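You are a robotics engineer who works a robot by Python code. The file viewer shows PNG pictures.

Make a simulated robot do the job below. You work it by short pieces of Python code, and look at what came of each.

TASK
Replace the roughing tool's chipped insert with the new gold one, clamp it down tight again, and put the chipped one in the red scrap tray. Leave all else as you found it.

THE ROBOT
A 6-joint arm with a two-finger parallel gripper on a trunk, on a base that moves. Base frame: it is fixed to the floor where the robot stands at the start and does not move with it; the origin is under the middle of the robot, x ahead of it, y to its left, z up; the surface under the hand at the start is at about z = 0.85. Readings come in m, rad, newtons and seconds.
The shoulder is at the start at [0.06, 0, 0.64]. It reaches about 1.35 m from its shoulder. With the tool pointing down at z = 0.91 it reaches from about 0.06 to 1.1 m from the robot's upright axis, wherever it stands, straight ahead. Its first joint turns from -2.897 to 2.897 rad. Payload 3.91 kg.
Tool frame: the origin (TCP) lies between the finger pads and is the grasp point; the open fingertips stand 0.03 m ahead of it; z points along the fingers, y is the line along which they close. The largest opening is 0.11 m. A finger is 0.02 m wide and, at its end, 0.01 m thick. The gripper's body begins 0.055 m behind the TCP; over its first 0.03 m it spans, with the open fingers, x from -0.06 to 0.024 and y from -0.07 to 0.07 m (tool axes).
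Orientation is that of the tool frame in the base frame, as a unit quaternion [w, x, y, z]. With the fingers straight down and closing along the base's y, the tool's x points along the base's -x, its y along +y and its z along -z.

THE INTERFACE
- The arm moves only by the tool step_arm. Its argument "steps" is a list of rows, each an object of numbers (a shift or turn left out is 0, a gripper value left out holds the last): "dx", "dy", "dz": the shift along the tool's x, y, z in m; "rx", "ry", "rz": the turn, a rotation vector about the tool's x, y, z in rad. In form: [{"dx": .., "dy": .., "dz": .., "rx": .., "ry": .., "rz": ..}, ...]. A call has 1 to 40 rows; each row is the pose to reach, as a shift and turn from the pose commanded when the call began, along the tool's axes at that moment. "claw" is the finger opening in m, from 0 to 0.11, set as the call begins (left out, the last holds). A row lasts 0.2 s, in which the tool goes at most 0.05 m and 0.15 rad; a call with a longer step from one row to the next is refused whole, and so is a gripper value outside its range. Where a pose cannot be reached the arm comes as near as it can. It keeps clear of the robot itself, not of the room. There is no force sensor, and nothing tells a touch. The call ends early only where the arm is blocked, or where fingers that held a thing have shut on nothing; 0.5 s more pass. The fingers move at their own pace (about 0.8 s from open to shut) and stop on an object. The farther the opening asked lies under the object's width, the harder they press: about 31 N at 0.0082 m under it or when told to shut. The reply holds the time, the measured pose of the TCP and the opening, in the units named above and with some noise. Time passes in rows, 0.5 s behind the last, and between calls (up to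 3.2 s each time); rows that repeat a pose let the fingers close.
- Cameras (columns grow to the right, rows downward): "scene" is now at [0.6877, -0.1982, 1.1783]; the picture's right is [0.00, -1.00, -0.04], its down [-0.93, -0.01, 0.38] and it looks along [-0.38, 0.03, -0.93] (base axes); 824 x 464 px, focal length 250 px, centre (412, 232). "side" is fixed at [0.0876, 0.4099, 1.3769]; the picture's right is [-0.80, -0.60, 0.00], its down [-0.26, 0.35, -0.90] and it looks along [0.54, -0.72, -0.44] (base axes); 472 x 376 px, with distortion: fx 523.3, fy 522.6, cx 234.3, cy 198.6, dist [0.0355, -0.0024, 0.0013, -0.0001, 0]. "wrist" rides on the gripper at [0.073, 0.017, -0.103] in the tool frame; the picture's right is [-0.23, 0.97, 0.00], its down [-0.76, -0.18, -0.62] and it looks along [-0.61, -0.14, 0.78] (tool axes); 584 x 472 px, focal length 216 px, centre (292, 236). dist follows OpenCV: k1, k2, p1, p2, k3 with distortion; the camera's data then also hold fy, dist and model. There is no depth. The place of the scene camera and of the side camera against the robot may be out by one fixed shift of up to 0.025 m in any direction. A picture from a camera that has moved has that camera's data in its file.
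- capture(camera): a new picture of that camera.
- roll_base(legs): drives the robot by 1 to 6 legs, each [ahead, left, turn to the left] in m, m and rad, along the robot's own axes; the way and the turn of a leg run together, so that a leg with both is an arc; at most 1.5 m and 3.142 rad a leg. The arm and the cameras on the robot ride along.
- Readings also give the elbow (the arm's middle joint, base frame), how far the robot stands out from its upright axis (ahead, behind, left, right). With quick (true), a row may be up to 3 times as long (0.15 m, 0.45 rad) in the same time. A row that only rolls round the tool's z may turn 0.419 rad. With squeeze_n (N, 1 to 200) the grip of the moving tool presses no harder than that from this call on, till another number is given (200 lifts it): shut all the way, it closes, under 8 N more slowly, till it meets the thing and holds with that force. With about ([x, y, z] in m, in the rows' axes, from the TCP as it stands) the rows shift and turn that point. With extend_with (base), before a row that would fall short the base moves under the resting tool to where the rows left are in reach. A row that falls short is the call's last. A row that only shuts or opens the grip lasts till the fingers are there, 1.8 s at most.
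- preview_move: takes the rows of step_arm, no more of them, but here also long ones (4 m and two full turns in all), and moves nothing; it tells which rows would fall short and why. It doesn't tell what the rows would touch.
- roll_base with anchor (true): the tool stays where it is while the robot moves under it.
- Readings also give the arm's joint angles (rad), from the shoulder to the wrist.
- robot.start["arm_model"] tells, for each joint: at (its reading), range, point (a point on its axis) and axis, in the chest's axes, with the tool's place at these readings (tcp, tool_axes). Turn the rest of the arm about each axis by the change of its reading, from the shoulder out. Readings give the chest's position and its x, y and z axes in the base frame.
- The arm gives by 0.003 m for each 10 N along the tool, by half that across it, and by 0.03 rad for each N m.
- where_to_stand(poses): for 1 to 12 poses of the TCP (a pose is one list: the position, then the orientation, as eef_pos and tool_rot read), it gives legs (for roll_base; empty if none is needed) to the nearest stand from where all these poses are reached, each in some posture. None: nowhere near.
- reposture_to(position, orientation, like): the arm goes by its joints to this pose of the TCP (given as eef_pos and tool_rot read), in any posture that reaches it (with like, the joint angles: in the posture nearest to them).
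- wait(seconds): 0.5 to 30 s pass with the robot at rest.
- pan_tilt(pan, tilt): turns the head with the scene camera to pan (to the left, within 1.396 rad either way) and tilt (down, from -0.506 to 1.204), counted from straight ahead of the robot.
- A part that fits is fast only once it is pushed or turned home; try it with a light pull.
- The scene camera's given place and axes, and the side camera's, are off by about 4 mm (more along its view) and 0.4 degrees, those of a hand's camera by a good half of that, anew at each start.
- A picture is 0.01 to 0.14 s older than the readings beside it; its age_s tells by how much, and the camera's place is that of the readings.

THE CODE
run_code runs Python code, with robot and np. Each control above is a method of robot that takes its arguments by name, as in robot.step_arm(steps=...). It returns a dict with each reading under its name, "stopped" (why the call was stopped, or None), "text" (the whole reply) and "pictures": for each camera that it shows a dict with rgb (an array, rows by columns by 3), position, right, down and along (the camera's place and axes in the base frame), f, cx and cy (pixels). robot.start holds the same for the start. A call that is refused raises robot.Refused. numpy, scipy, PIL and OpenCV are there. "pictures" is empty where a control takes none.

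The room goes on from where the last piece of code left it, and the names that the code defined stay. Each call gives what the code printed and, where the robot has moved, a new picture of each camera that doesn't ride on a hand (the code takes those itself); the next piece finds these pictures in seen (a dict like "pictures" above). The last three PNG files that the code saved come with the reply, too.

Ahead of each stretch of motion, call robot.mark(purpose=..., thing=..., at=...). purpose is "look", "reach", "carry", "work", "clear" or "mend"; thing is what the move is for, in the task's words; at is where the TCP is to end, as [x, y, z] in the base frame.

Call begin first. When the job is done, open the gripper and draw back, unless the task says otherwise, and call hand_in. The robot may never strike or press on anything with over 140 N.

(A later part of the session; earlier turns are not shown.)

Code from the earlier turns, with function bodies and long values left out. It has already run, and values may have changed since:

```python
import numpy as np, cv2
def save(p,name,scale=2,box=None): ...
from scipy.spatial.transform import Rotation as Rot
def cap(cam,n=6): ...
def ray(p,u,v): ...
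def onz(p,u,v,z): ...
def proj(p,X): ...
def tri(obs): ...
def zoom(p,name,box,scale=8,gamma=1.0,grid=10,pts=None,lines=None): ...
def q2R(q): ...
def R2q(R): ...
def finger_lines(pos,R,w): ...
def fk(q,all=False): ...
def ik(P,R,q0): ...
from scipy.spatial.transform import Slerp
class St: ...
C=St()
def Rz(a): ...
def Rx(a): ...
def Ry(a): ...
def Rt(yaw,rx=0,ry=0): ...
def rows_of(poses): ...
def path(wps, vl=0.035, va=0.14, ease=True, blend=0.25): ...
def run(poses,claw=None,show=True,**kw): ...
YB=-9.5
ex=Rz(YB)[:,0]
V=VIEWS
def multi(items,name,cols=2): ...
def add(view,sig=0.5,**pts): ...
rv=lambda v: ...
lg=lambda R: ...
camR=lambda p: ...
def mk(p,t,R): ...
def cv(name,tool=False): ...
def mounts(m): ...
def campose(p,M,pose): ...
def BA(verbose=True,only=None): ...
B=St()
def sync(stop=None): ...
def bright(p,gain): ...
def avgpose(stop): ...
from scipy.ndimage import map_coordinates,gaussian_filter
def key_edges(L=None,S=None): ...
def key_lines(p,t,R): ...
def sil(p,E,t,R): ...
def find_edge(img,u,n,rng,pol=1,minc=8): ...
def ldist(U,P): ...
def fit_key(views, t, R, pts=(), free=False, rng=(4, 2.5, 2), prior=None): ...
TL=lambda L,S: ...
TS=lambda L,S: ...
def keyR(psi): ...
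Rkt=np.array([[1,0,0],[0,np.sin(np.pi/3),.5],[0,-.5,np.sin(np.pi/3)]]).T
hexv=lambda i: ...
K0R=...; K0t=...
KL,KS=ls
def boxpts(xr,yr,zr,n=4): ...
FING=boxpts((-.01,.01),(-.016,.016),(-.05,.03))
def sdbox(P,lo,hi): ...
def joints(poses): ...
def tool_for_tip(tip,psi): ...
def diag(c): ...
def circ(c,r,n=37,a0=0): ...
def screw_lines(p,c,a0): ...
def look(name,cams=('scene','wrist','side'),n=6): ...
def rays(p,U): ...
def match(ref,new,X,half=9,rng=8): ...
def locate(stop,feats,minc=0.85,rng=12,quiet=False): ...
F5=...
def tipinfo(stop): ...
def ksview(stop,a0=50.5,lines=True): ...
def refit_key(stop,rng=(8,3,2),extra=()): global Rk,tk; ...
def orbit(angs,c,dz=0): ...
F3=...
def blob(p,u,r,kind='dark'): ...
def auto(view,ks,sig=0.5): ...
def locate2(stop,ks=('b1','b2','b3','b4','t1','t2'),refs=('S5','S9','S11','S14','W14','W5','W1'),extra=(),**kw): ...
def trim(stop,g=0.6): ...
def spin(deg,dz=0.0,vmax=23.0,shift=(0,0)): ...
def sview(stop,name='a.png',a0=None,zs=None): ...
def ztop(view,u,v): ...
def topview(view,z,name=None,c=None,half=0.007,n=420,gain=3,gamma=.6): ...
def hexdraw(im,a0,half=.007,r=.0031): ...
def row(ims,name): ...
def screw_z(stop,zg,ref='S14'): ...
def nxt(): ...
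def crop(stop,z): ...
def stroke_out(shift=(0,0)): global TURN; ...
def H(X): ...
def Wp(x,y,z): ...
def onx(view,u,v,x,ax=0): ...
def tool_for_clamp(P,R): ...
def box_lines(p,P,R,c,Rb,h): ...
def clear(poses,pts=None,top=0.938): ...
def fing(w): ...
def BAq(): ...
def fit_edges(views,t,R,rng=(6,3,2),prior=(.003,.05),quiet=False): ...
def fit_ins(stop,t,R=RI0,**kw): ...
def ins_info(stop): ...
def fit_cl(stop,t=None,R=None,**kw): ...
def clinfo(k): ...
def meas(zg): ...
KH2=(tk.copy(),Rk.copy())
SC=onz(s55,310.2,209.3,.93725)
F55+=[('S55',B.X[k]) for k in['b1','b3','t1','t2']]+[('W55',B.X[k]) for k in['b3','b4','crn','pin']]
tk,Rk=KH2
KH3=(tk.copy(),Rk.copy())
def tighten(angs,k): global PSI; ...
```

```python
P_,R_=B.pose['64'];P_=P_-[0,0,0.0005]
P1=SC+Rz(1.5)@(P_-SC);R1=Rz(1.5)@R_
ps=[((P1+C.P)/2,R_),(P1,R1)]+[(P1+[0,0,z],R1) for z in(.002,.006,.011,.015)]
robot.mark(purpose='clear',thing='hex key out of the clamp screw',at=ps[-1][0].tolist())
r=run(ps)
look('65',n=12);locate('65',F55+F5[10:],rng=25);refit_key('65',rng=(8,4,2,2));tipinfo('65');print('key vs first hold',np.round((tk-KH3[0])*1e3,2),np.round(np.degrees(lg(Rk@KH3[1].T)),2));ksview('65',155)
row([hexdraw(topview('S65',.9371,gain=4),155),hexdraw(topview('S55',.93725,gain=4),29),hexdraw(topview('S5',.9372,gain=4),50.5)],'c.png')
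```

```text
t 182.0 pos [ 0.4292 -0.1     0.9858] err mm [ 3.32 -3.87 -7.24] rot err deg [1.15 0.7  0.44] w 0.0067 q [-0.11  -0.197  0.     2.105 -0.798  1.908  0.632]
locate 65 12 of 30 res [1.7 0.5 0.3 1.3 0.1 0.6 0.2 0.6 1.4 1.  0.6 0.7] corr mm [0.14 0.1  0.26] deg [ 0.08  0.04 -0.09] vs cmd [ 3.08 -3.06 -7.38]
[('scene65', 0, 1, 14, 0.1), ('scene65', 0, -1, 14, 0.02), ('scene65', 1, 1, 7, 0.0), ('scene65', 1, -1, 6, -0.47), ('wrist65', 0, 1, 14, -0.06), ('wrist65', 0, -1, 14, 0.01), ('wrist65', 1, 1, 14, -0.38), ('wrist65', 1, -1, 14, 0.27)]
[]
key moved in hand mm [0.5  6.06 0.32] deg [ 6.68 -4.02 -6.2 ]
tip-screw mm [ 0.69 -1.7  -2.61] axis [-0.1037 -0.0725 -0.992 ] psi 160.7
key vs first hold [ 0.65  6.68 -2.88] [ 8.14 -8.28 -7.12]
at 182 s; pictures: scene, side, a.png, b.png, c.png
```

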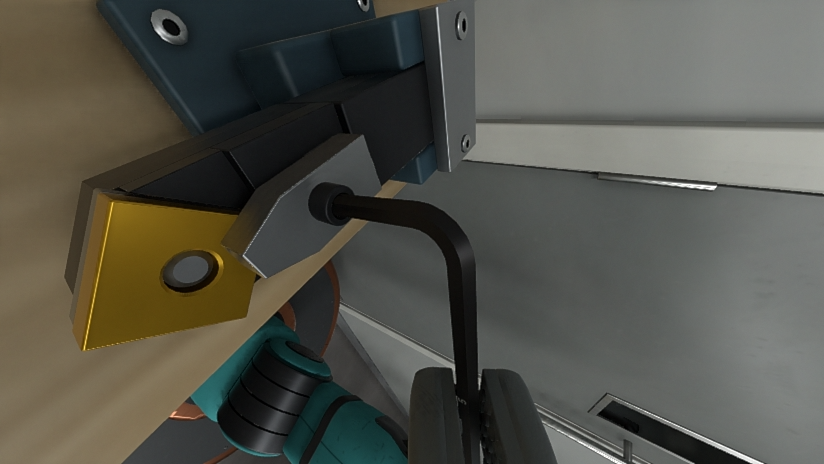

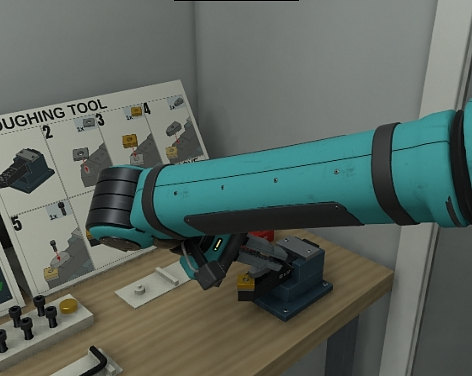

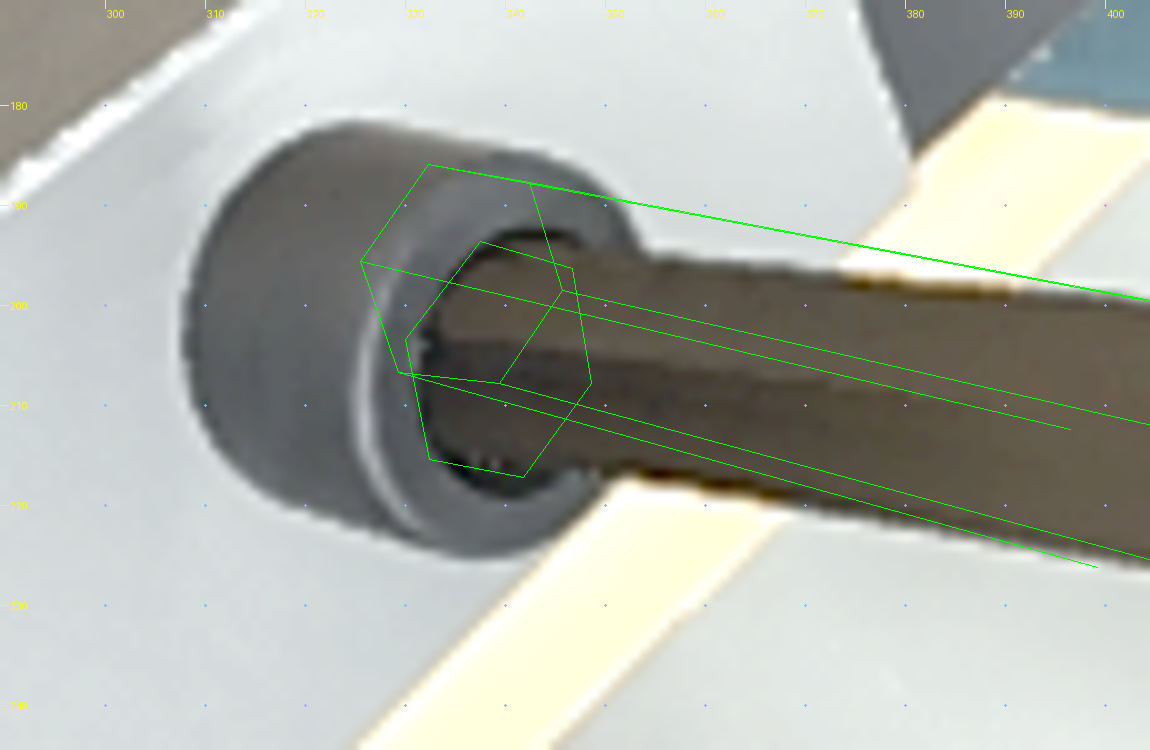

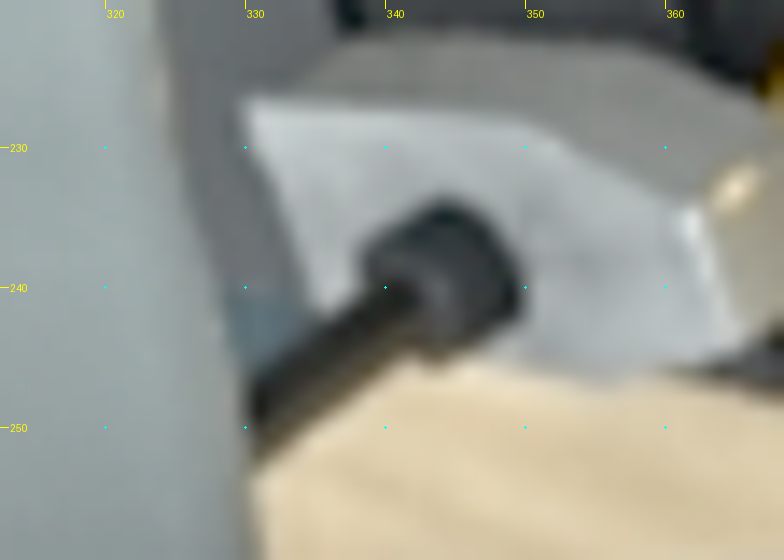

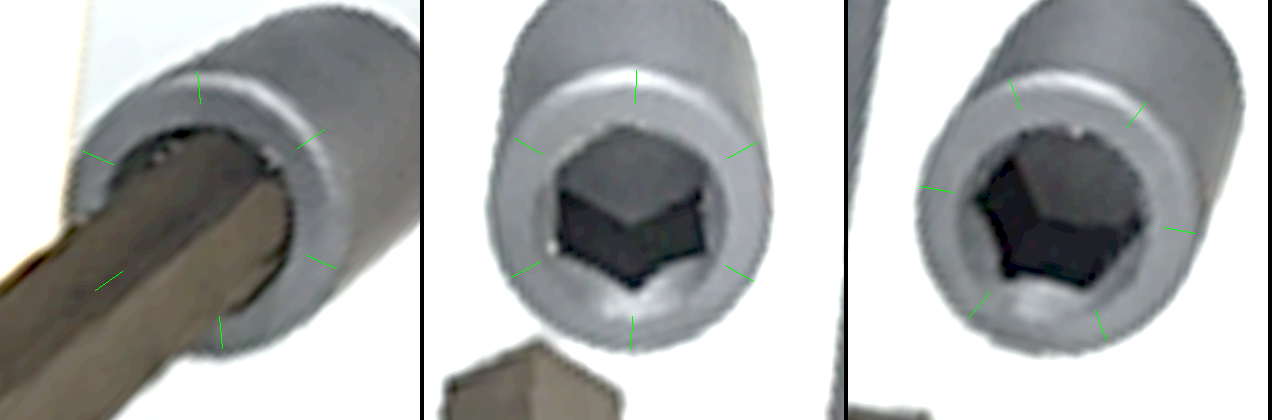

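```python
P_,R_=B.pose['65'];c=cv('S65',True);w=cv('W65',True)
mouth=R_.T@(SC-P_);print('socket mouth in tool',mouth)
best=[]
for dz in(-.002,0,.002):
    b=np.array([-.0535,.007,.0215+dz]);xk=np.array([0,0,.025])-b;xk/=np.linalg.norm(xk);yk=mouth-b;yk-=xk*(yk@xk);yk/=np.linalg.norm(yk);R0=np.array([xk,yk,np.cross(xk,yk)]).T
    b=b+xk*((mouth-b)@xk)
    t,R,_=fit_key([(c,(.02,.35),(.05,.75)),(w,(.7,.95),(.45,.75))],b,R0,(),rng=(7,4,2,2),prior=np.repeat([.004,.2],3))
    tk,Rk=t,R;tipinfo('65');print(np.round(t*1e3,1),np.round(np.degrees(lg(Rk@KH3[1].T)),1),'pads',np.round((tk+Rk[:,0]*(-tk[0]))*1e3,2));best.append((t,R))
tk,Rk=best[1]
zoom(bright(V['S65'],3),'a.png',(290,160,540,440),4,.6,grid=20,lines=key_lines(c,tk,Rk));zoom(bright(V['W65'],2),'b.png',(250,135,370,270),7,.6,lines=key_lines(w,tk,Rk))
row([topview('S%d'%k,.9372,gain=4,n=300,half=.0058) for k in(8,59,61,62,64)],'c.png')
```

```text
socket mouth in tool [-0.0513  0.0314  0.0386]
[('scene65', 0, 1, 14, 0.1), ('scene65', 0, -1, 14, -0.09), ('scene65', 1, 1, 13, 0.0), ('scene65', 1, -1, 14, 0.01), ('wrist65', 0, 1, 14, -0.31), ('wrist65', 0, -1, 14, 0.34), ('wrist65', 1, 1, 14, -0.4), ('wrist65', 1, -1, 14, 0.4)]
[]
tip-screw mm [ 0.19  0.11 -3.34] axis [-0.1061  0.0171 -0.9942] psi 156.5
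[-53.8   6.4  21.9] [ 3.7 -3.5 -6.9] pads [-0.58 -0.45 25.81]
[('scene65', 0, 1, 14, 0.11), ('scene65', 0, -1, 14, -0.09), ('scene65', 1, 1, 13, -0.01), ('scene65', 1, -1, 14, -0.01), ('wrist65', 0, 1, 14, -0.39), ('wrist65', 0, -1, 14, 0.35), ('wrist65', 1, 1, 14, -0.4), ('wrist65', 1, -1, 14, 0.4)]
[]
tip-screw mm [ 0.19  0.11 -3.35] axis [-0.106   0.0173 -0.9942] psi 156.5
[-53.8   6.4  21.9] [ 3.7 -3.5 -7. ] pads [-0.58 -0.46 25.83]
[('scene65', 0, 1, 14, 0.12), ('scene65', 0, -1, 14, -0.1), ('scene65', 1, 1, 13, -0.0), ('scene65', 1, -1, 14, -0.01), ('wrist65', 0, 1, 14, -0.38), ('wrist65', 0, -1, 14, 0.36), ('wrist65', 1, 1, 14, -0.4), ('wrist65', 1, -1, 14, 0.4)]
[]
tip-screw mm [ 0.2   0.11 -3.35] axis [-0.1057  0.0178 -0.9942] psi 156.5
[-53.8   6.4  21.9] [ 3.6 -3.5 -7. ] pads [-0.59 -0.47 25.87]
at 182 s; pictures: a.png, b.png, c.png
```

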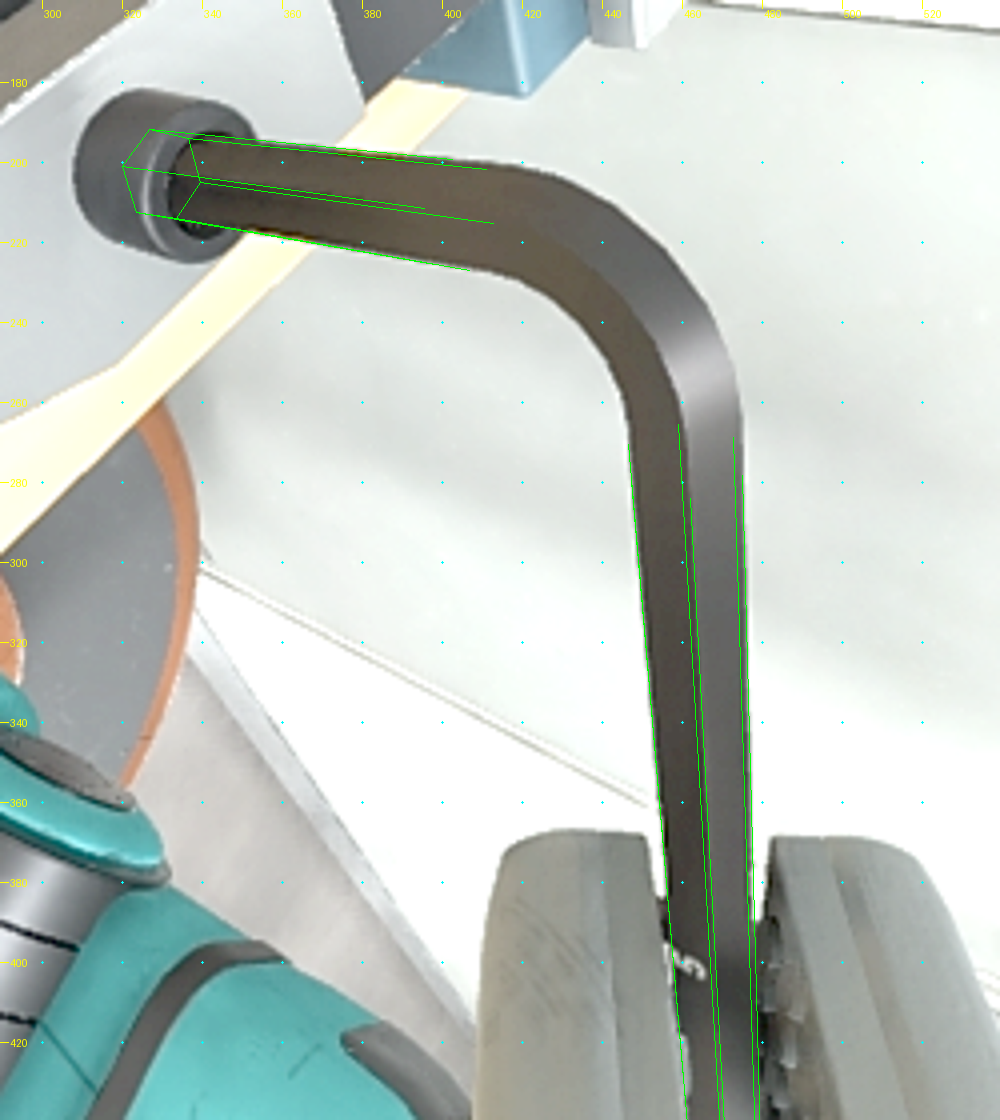

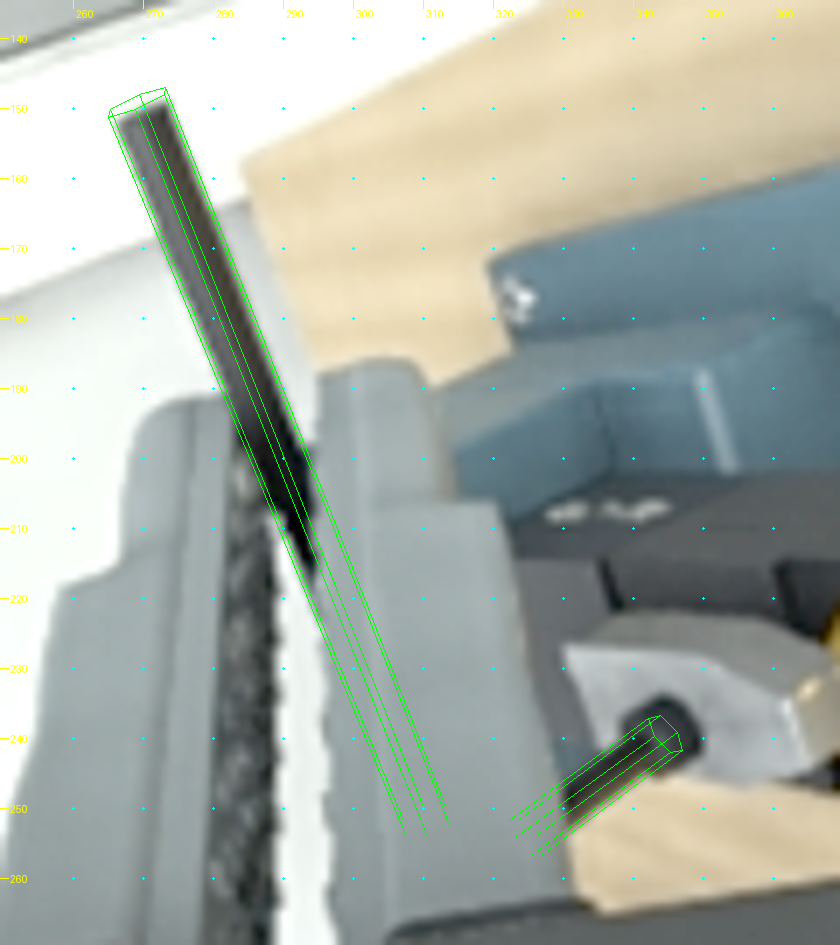

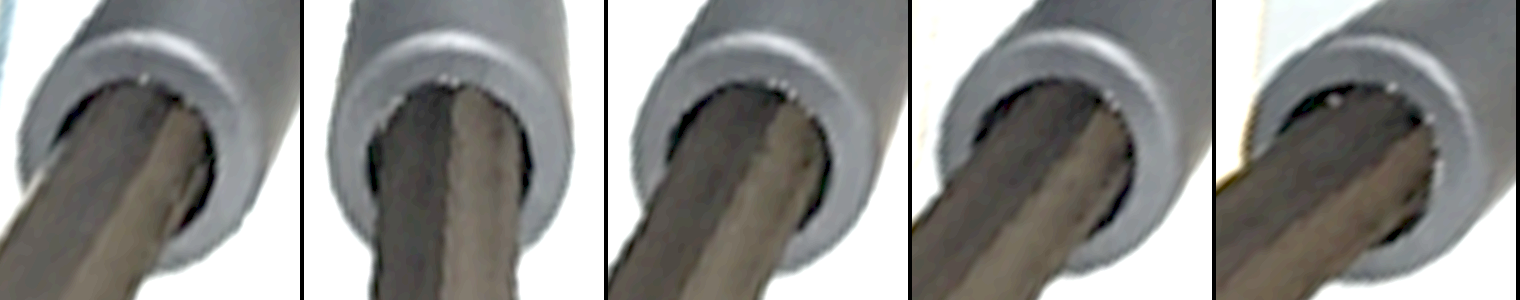

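```python
tk=np.array([-0.0541,0,0.0236]);Rk=Ry(-2.2)@Rkt
Pe,Re=tool_for_tip(SC+[-0.0004,0,-0.0038],155.5)
robot.mark(purpose='mend',thing='hex key wedged in the clamp screw',at=Pe.tolist())
r=run(path([(Pe,Re)],vl=0.005))
look('66',n=8)
s64=cv('S64');F64=[('S64',onz(s64,u,v,z)) for u,v,z in[(203,268,.9206),(376,117,.9315),(237,139,.9187),(352,86,.9216),(93,357,.9216)]]
FF=F55+F5[10:]
locate('66',FF,rng=25);refit_key('66',rng=(8,4,2,2));tipinfo('66')
def keystate(k):print('hand rot err',np.round(np.degrees(lg(B.pose[k][1]@C.R.T)),2),'key vs first hold',np.round((tk-KH3[0])*1e3,2),np.round(np.degrees(lg(Rk@KH3[1].T)),2),'pads',np.round((tk+Rk[:,0]*(-tk[0]))*1e3,2))
keystate('66');ksview('66',155)
```

```text
t 183.2 pos [ 0.4252 -0.0962  0.9806] err mm [1.87 0.89 0.83] rot err deg [ 0.09 -0.   -0.14] w 0.0042 q [-0.138 -0.213  0.     2.135 -0.836  1.871  0.614]
locate 66 9 of 30 res [1.7 1.2 0.6 0.2 0.3 0.7 0.7 0.8 0.4] corr mm [0.22 0.04 0.4 ] deg [0.08 0.07 0.01] vs cmd [1.91 1.29 1.28]
[('scene66', 0, 1, 14, 0.05), ('scene66', 0, -1, 14, -0.11), ('scene66', 1, 1, 14, -0.08), ('scene66', 1, -1, 14, 0.13), ('wrist66', 0, 1, 14, -0.3), ('wrist66', 0, -1, 14, 0.36), ('wrist66', 1, 1, 14, -0.52), ('wrist66', 1, -1, 14, 0.49)]
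[]
key moved in hand mm [-0.34  0.05  0.77] deg [ 2.02  1.15 -0.52]
tip-screw mm [ 0.27 -0.16 -3.13] axis [-0.0337 -0.0206 -0.9992] psi 154.7
hand rot err [ 0.17  0.1  -0.12] key vs first hold [-0.31  0.28  1.  ] [ 2.76 -0.07 -0.34] pads [-0.01 -0.49 25.36]
at 183 s; pictures: scene, side, a.png, b.png
```

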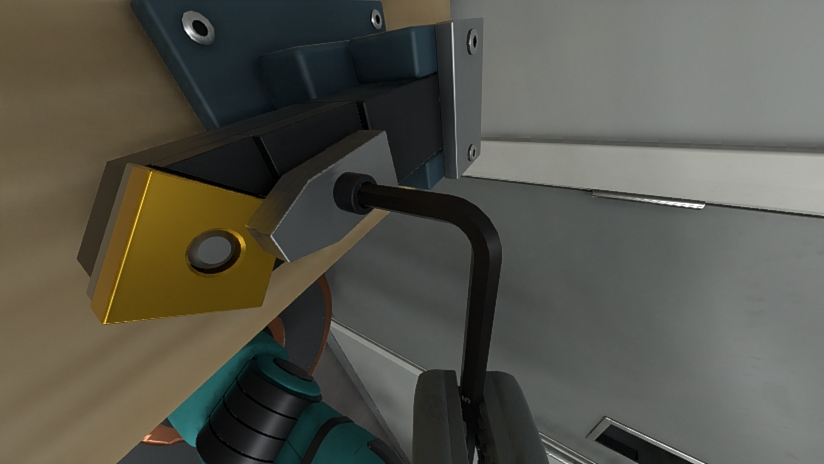

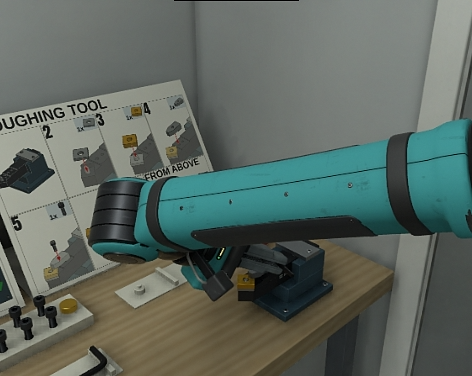

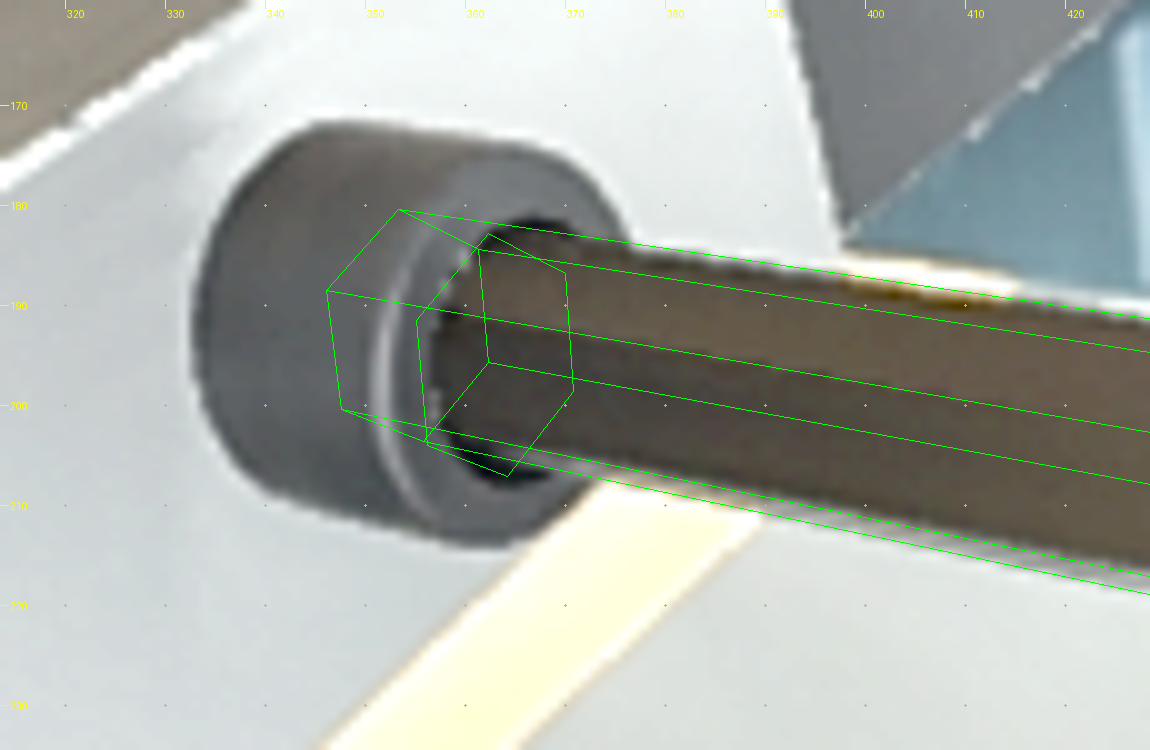

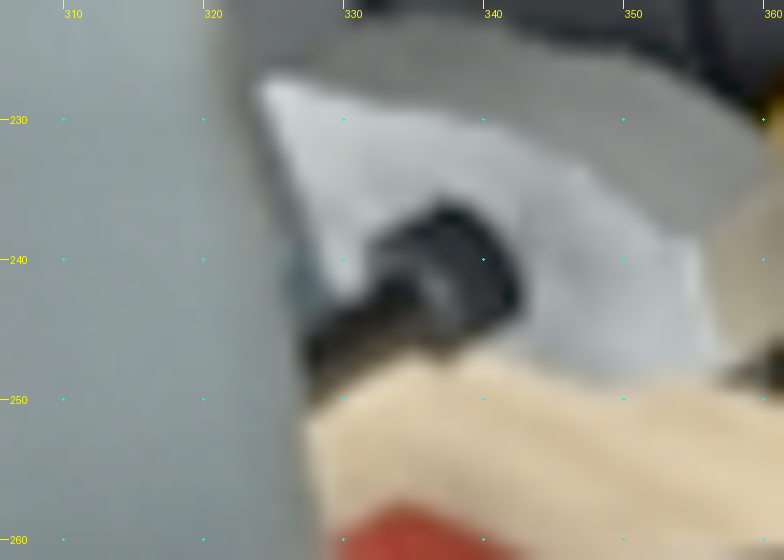

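```python
tk=np.array([-0.0544,-0.0001,0.0246]);Rk=KH2[1]
print(np.degrees(lg(KH2[1]@Rkt.T)),KH2[0])
d=np.array([-0.0004,0,0])
ps=[tool_for_tip(SC+d+[0,0,z],a) for z,a in((-.0036,155),(-.0036,155.5),(-.0025,155.5),(-.001,155.5),(.0012,155.5))]
robot.mark(purpose='clear',thing='hex key out of the clamp screw',at=ps[-1][0].tolist())
r=run(ps)
look('67',n=8);locate('67',FF,rng=25);refit_key('67',rng=(8,4,2,2));tipinfo('67');keystate('67');ksview('67',155)
```

```text
[ 0.4081 -0.1283 -0.0984] [-0.0541 -0.0001  0.0232]
t 185.3 pos [ 0.4234 -0.0978  0.9845] err mm [ 1.48 -0.48  0.21] rot err deg [ 0.08 -0.37 -0.16] w 0.0042 q [-0.143 -0.236  0.     2.142 -0.852  1.845  0.607]
locate 67 10 of 30 res [0.7 0.4 1.4 0.2 0.3 0.3 1.1 0.7 0.6 0.2] corr mm [0.23 0.1  0.32] deg [0.06 0.08 0.02] vs cmd [1.4  0.08 0.61]
[('scene67', 0, 1, 14, 0.01), ('scene67', 0, -1, 14, -0.08), ('scene67', 1, 1, 14, -0.05), ('scene67', 1, -1, 14, 0.05), ('wrist67', 0, 1, 14, -0.3), ('wrist67', 0, -1, 14, 0.4), ('wrist67', 1, 1, 14, -0.4), ('wrist67', 1, -1, 14, 0.4)]
[]
key moved in hand mm [0.01 0.04 0.88] deg [ 1.96  0.73 -0.27]
tip-screw mm [ 0.09 -1.33  1.39] axis [-0.019  -0.0231 -0.9996] psi 155.0
hand rot err [ 0.2  -0.28 -0.02] key vs first hold [-0.26  0.17  2.11] [ 3.13  1.57 -0.16] pads [-0.   -0.4  24.91]
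at 185 s; pictures: scene, side, a.png, b.png
```

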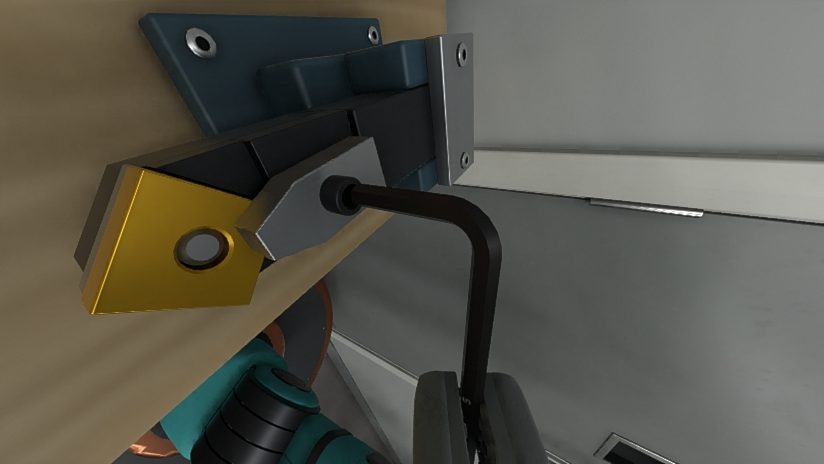

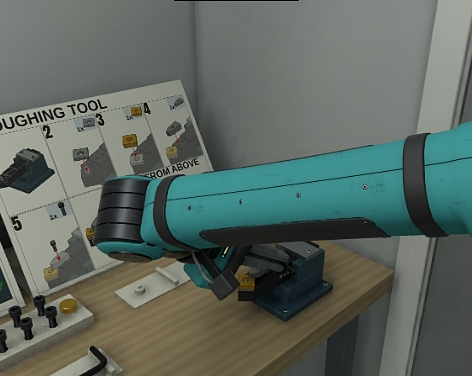

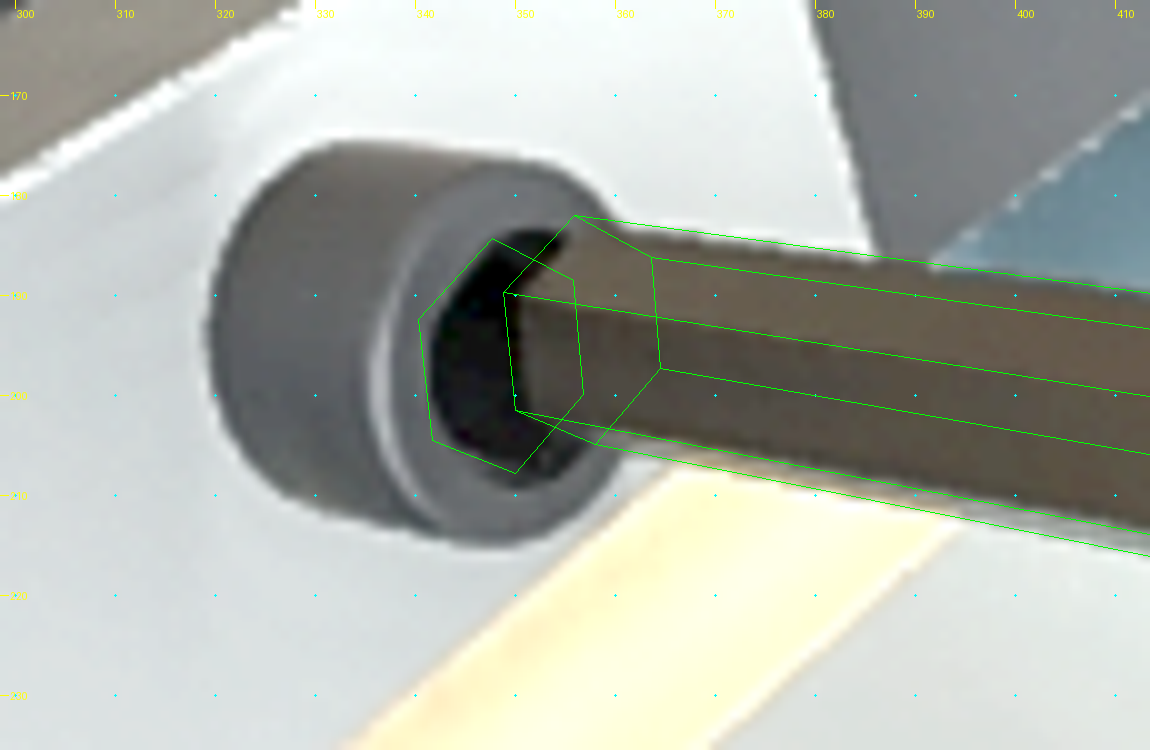

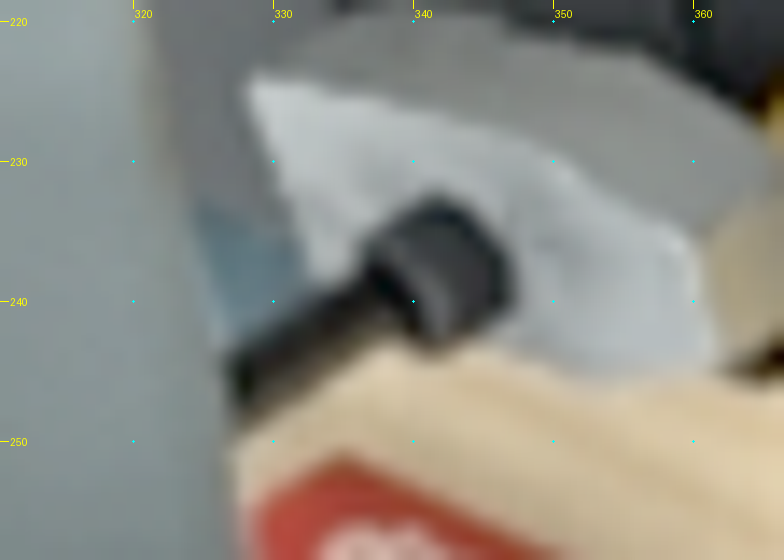

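```python
Pe=C.P+[0.001,0,0.012]
robot.mark(purpose='carry',thing='hex key back to its rest',at=B.pose['54'][0].tolist())
r=run([((C.P+Pe)/2,C.R),(Pe,C.R)])
look('68',n=14);locate('68',FF,rng=25);refit_key('68',rng=(4,2,2));tipinfo('68');keystate('68')
row([hexdraw(topview('S68',.9371,gain=4,n=500),155),hexdraw(topview('S5',.9372,gain=4,n=500),50.5)],'a.png')
zoom(bright(V['S68'],1.5),'b.png',(0,60,480,330),3,.7,grid=0)
```

```text
t 186.3 pos [ 0.4252 -0.0977  0.9962] err mm [ 2.28 -0.38 -0.09] rot err deg [-0.2   0.01 -0.06] w 0.0042 q [-0.143 -0.236  0.     2.122 -0.86   1.862  0.588]
locate 68 10 of 30 res [0.6 0.1 1.3 0.2 0.3 0.5 1.4 0.6 0.3 0.3] corr mm [0.1  0.02 0.79] deg [ 0.02  0.08 -0.03] vs cmd [ 2.17 -0.26 -0.01]
[('scene68', 0, 1, 14, 0.05), ('scene68', 0, -1, 14, -0.05), ('scene68', 1, 1, 14, -0.05), ('scene68', 1, -1, 14, 0.0), ('wrist68', 0, 1, 14, -0.3), ('wrist68', 0, -1, 14, 0.4), ('wrist68', 1, 1, 14, -0.4), ('wrist68', 1, -1, 14, 0.4)]
[]
key moved in hand mm [ 0.02 -0.04 -0.05] deg [ 0.21 -0.05  0.04]
tip-screw mm [ 1.52 -2.06 12.83] axis [-0.0262 -0.0329 -0.9991] psi 155.0
hand rot err [-0.14  0.09 -0.03] key vs first hold [-0.24  0.13  2.07] [ 3.34  1.52 -0.12] pads [-0.   -0.4  24.92]
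at 186 s; pictures: scene, side, a.png, b.png
```

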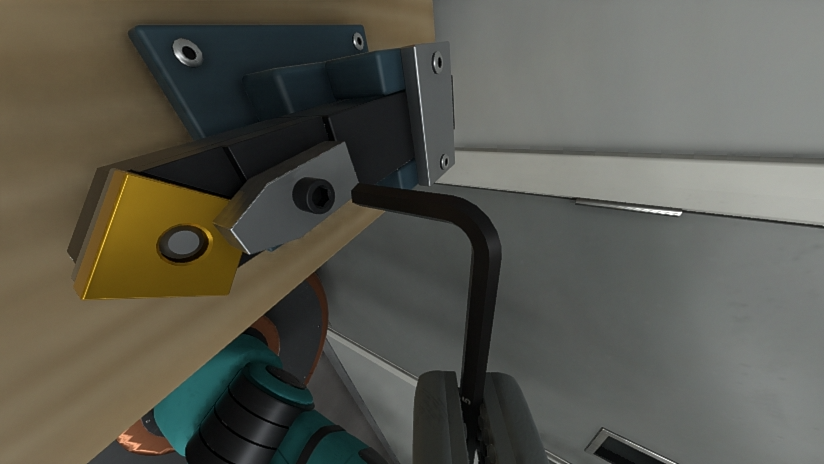

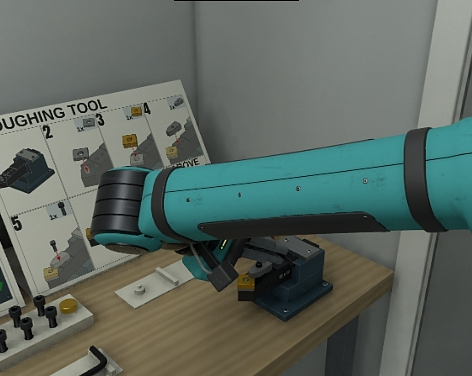

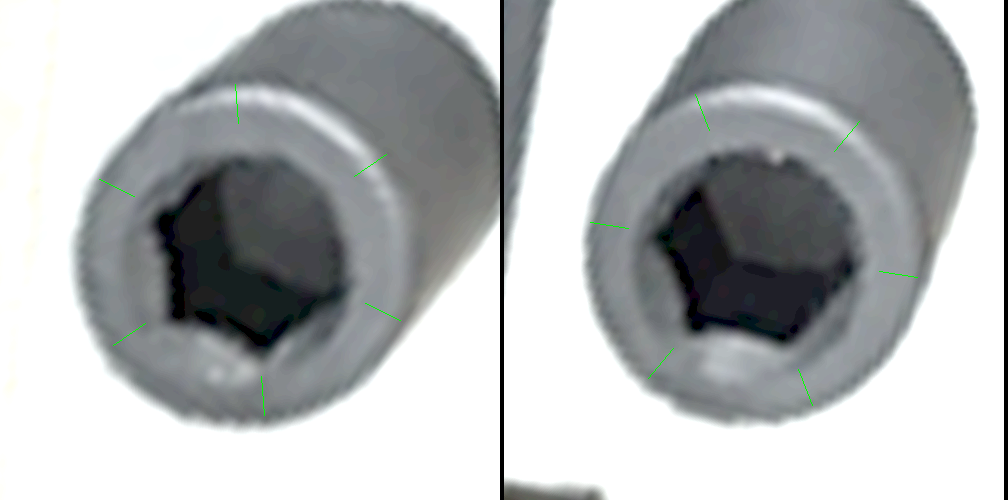

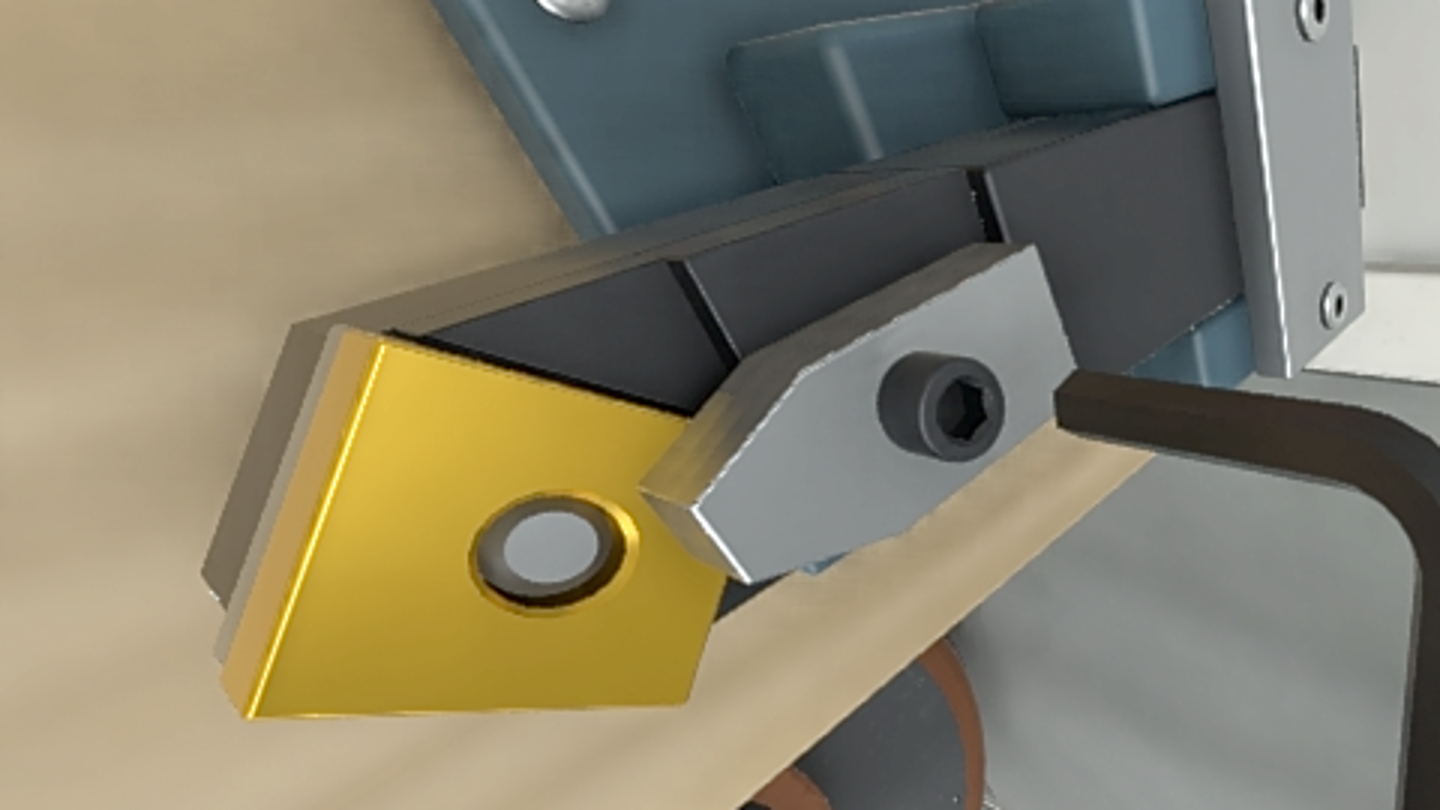

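```python
r15=cv('S15')
def wx(view,u,v,x): return Wp(*onx(view,u,v,x))
def exact(view,u,v,X):
    o,d=ray(cv(view),u,v);return o+d*((X-o)@d)
F15=[('S15',B.X[k]) for k in['b3','b4','t1']]+[('S15',wx('S15',u,v,-16)) for u,v in[(240,251),(258,253),(275,256),(293,257),(310,259)]]+[('S15',onz(r15,u,v,z)) for u,v,z in[(311,292,.9216),(170,272,.9216),(157,216,.9216),(43,209,.9296),(437,300,.9187),(128,427,.9296)]]
F15+=[('W15',B.X[k]) for k in['b1','b2','t1','t2']]
def head_z(k,zg):
    p=cv('S'+k);img=p['rgb'].astype(float).mean(2);c=B.X['screw2'][:2];out=[]
    for a0,dz,rr in((180,-.0058,.005),(0,-.0002,.0047)):
        ang=np.radians(a0+np.linspace(-35,35,15));ring=lambda z:proj(p,np.c_[c[0]+rr*np.cos(ang),c[1]+rr*np.sin(ang),np.full(15,z+dz)])
        U=ring(zg);J=(ring(zg+1e-4)-U)[:,1]/1e-4;e=[]
        for u,j in zip(U,J):
            ts=np.arange(-4,4.01,.05)*(1 if a0==0 else -1);pr=map_coordinates(img,[u[1]+ts,u[0]+0*ts],order=1);lo,hi=pr[:20].mean(),pr[-20:].mean()
            if hi-lo>12:i=np.argmax(pr>(lo+hi)/2);e.append(ts[i]/j)
        out.append(round((zg+np.median(e))*1e3,3) if e else None)
    return out
for k,turn,zg in[('14',.2,.93735),('15',.2,.93735),('17',1.089,.93825),('18',1.978,.9391),('19',2.867,.94),('20',3.756,.941),('21',4.644,.942),('46',None,.94145),('47',None,.94055),('48',None,.9396),('49',None,.9387),('50',None,.93785),('51',None,.9372),('52',None,.9372)]:
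    if k!='15':locate(k,F15,minc=.8,rng=6,quiet=True)
    print(k,turn,head_z(k,zg),screw_z(k,zg))
row([hexdraw(topview('S'+k,z,gain=5,n=260,half=.0055),a,half=.0055) for k,z,a in[('17',.93825,122.5+320),('18',.9391,122.5+640),('19',.94,122.5+960),('20',.941,122.5+1280),('21',.942,122.5+1600),('45',.9422,0)]],'a.png')
```

```text
14 0.2 [np.float64(937.225), np.float64(937.361)] (0.93755, 1.0, 0.98)
15 0.2 [np.float64(937.303), np.float64(937.51)] (0.93765, 1.3, 0.98)
17 1.089 [np.float64(938.194), np.float64(937.922)] (0.93845, 1.5, 0.79)
18 1.978 [np.float64(938.537), np.float64(939.038)] None
19 2.867 [np.float64(939.876), np.float64(939.665)] None
20 3.756 [np.float64(940.782), np.float64(941.338)] (0.94115, 1.4, 0.88)
21 4.644 [np.float64(941.631), np.float64(942.202)] None
46 None [np.float64(941.096), np.float64(941.433)] (0.9416, 1.6, 0.95)
47 None [np.float64(940.312), np.float64(940.954)] (0.94065, 0.2, 0.87)
48 None [None, np.float64(939.591)] (0.93975, 0.1, 0.86)
49 None [np.float64(938.281), np.float64(938.709)] None
50 None [np.float64(937.603), np.float64(937.695)] (0.938, 0.9, 0.99)
51 None [np.float64(937.131), np.float64(937.273)] (0.93745, 1.1, 0.98)
52 None [np.float64(937.131), np.float64(937.272)] (0.93745, 1.3, 0.97)
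at 186 s; pictures: a.png
```

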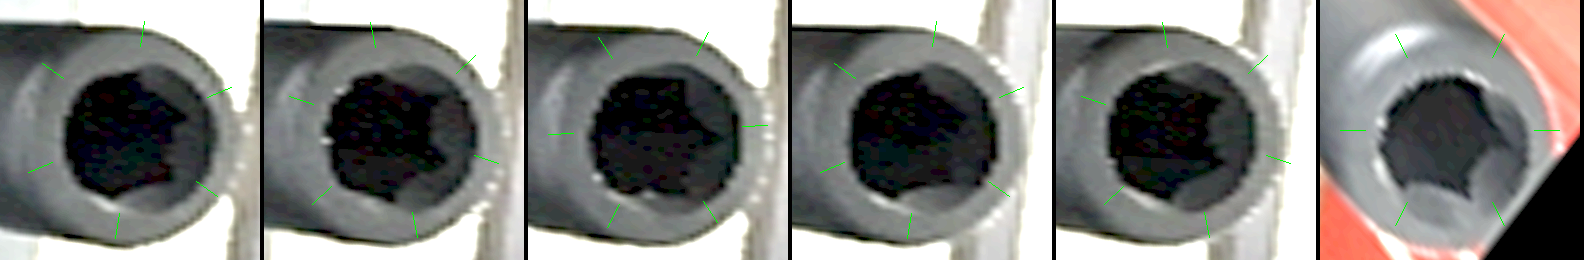

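```python
Re=K0R@Rk.T;Pe=K0t-0.0005*ex+[0,0,0.0006]-Re@tk
print(Pe-B.pose['54'][0],np.degrees(lg(Re@B.pose['54'][1].T)))
trim('68',0.8)
sl=Slerp([0,1],Rot.from_matrix([C.R,Re]))
ps=path([(C.P+[0.025,-0.003,0.028],sl(.12).as_matrix()),(np.array([0.55,-0.125,1.015]),sl(.68).as_matrix()),(Pe+[0,0,0.05],Re),(Pe+[0,0,0.013],Re)],blend=.5)+[(Pe+[0,0,z],Re) for z in(.005,.0012)]
keypts=np.array([tk,tk+Rk[:,1]*KS,tk+Rk[:,0]*KL])
print(len(ps),clear(ps),clear(ps,np.vstack([FING,keypts])),joints(ps)[1])
assert clear(ps).min()>10 and clear(ps[:-2],np.vstack([FING,keypts])).min()>8
robot.mark(purpose='carry',thing='hex key back to its rest',at=Pe.tolist())
r=run(ps)
look('69');locate('69',F3,rng=25);print((B.pose['69'][0]-Pe)*1e3)
```

```text
[0.0006 0.001  0.0016] [-1.1532 -2.6426 -0.6791]
17 [ 80  98 109 117 127 134 137 137 129 114  97  79  67  56  48  43  39] [22 42 53 50 49 54 59 62 66 74 82 73 61 34 17  9  5] 0.14
t 190.7 pos [ 0.6131 -0.1364  0.8907] err mm [ 0.49 -0.75  0.37] rot err deg [ 0.01  0.07 -0.  ] w 0.0042 q [ 0.248 -0.105  0.     2.021  0.021  0.967  1.459]
locate 69 11 of 15 res [0.4 0.6 0.1 0.5 0.3 0.4 0.2 0.2 0.4 0.4 0.8] corr mm [-0.56  0.08  0.43] deg [0.04 0.09 0.03] vs cmd [-0.29 -0.09  1.02]
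[-0.2865 -0.0856  2.2231]
at 191 s; pictures: scene, side
```

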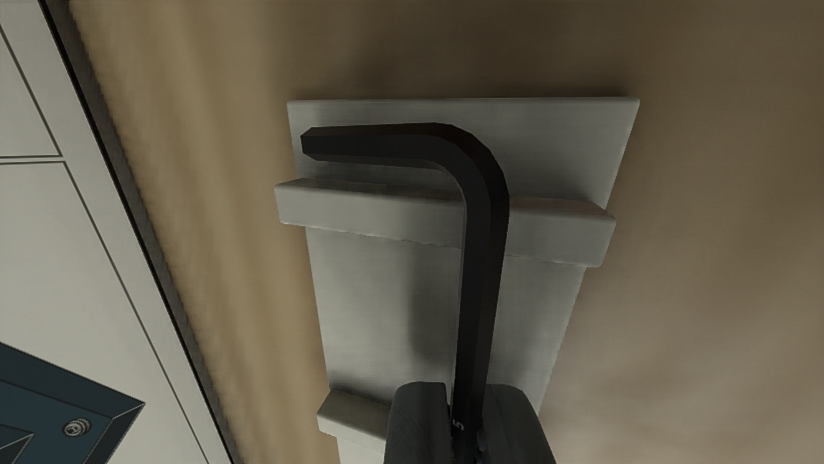

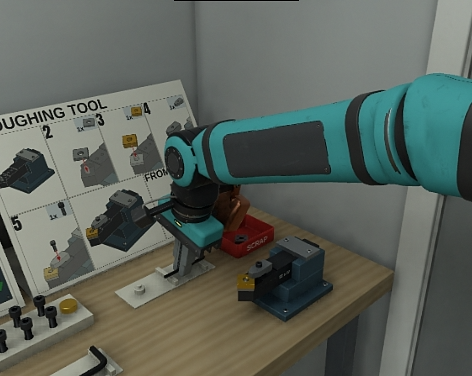

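```python
r=run([(C.P+[0,0,-0.0022],C.R)])
Pf=np.array([0.585,-0.15,1.12]);Rf=Rt(YB-90)
robot.mark(purpose='clear',thing='hex key',at=Pf.tolist())
r=run([(C.P,C.R)],claw=0.02)
ps=path([(C.P-C.R[:,2]*0.05,C.R),(Pf,Rf)],blend=.5,vl=.045)
r=run(ps[:2]);r=run(ps[2:],claw=0.11)
look('70',n=8)
save(V['S70'],'a.png',2)
multi([(V['D0'],(100,200,350,376),3,dict(grid=0,gamma=.8)),(V['D70'],(100,200,350,376),3,dict(grid=0,gamma=.8))],'b.png')
d=np.abs(V['D70']['rgb'].astype(float)-V['D0']['rgb']).max(2);save(np.clip(d*4,0,255).astype(np.uint8),'c.png',2)
```

```text
t 191.2 pos [ 0.612  -0.1348  0.89  ] err mm [-0.61  0.85  1.87] rot err deg [ 0.01  0.07 -0.  ] w 0.0042 q [ 0.248 -0.103  0.     2.025  0.021  0.963  1.457]
t 191.7 pos [ 0.6119 -0.1349  0.8897] err mm [-0.71  0.75  1.57] rot err deg [0.09 0.15 0.01] w 0.0202 q [ 0.248 -0.103  0.     2.025  0.023  0.963  1.457]
t 192.7 pos [ 0.5991 -0.1347  0.9461] err mm [-0.83 -0.22  0.87] rot err deg [-0.09  0.05  0.12] w 0.0202 q [ 0.253 -0.145  0.     1.957  0.021  1.084  1.457]
t 194.1 pos [ 0.5846 -0.15    1.1191] err mm [-0.4  0.  -0.9] rot err deg [-0.1  -0.24 -0.07] w 0.1097 q [ 0.279 -0.079  0.     1.566  0.     1.648  1.457]
at 194 s; pictures: scene, side, a.png, b.png, c.png
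```

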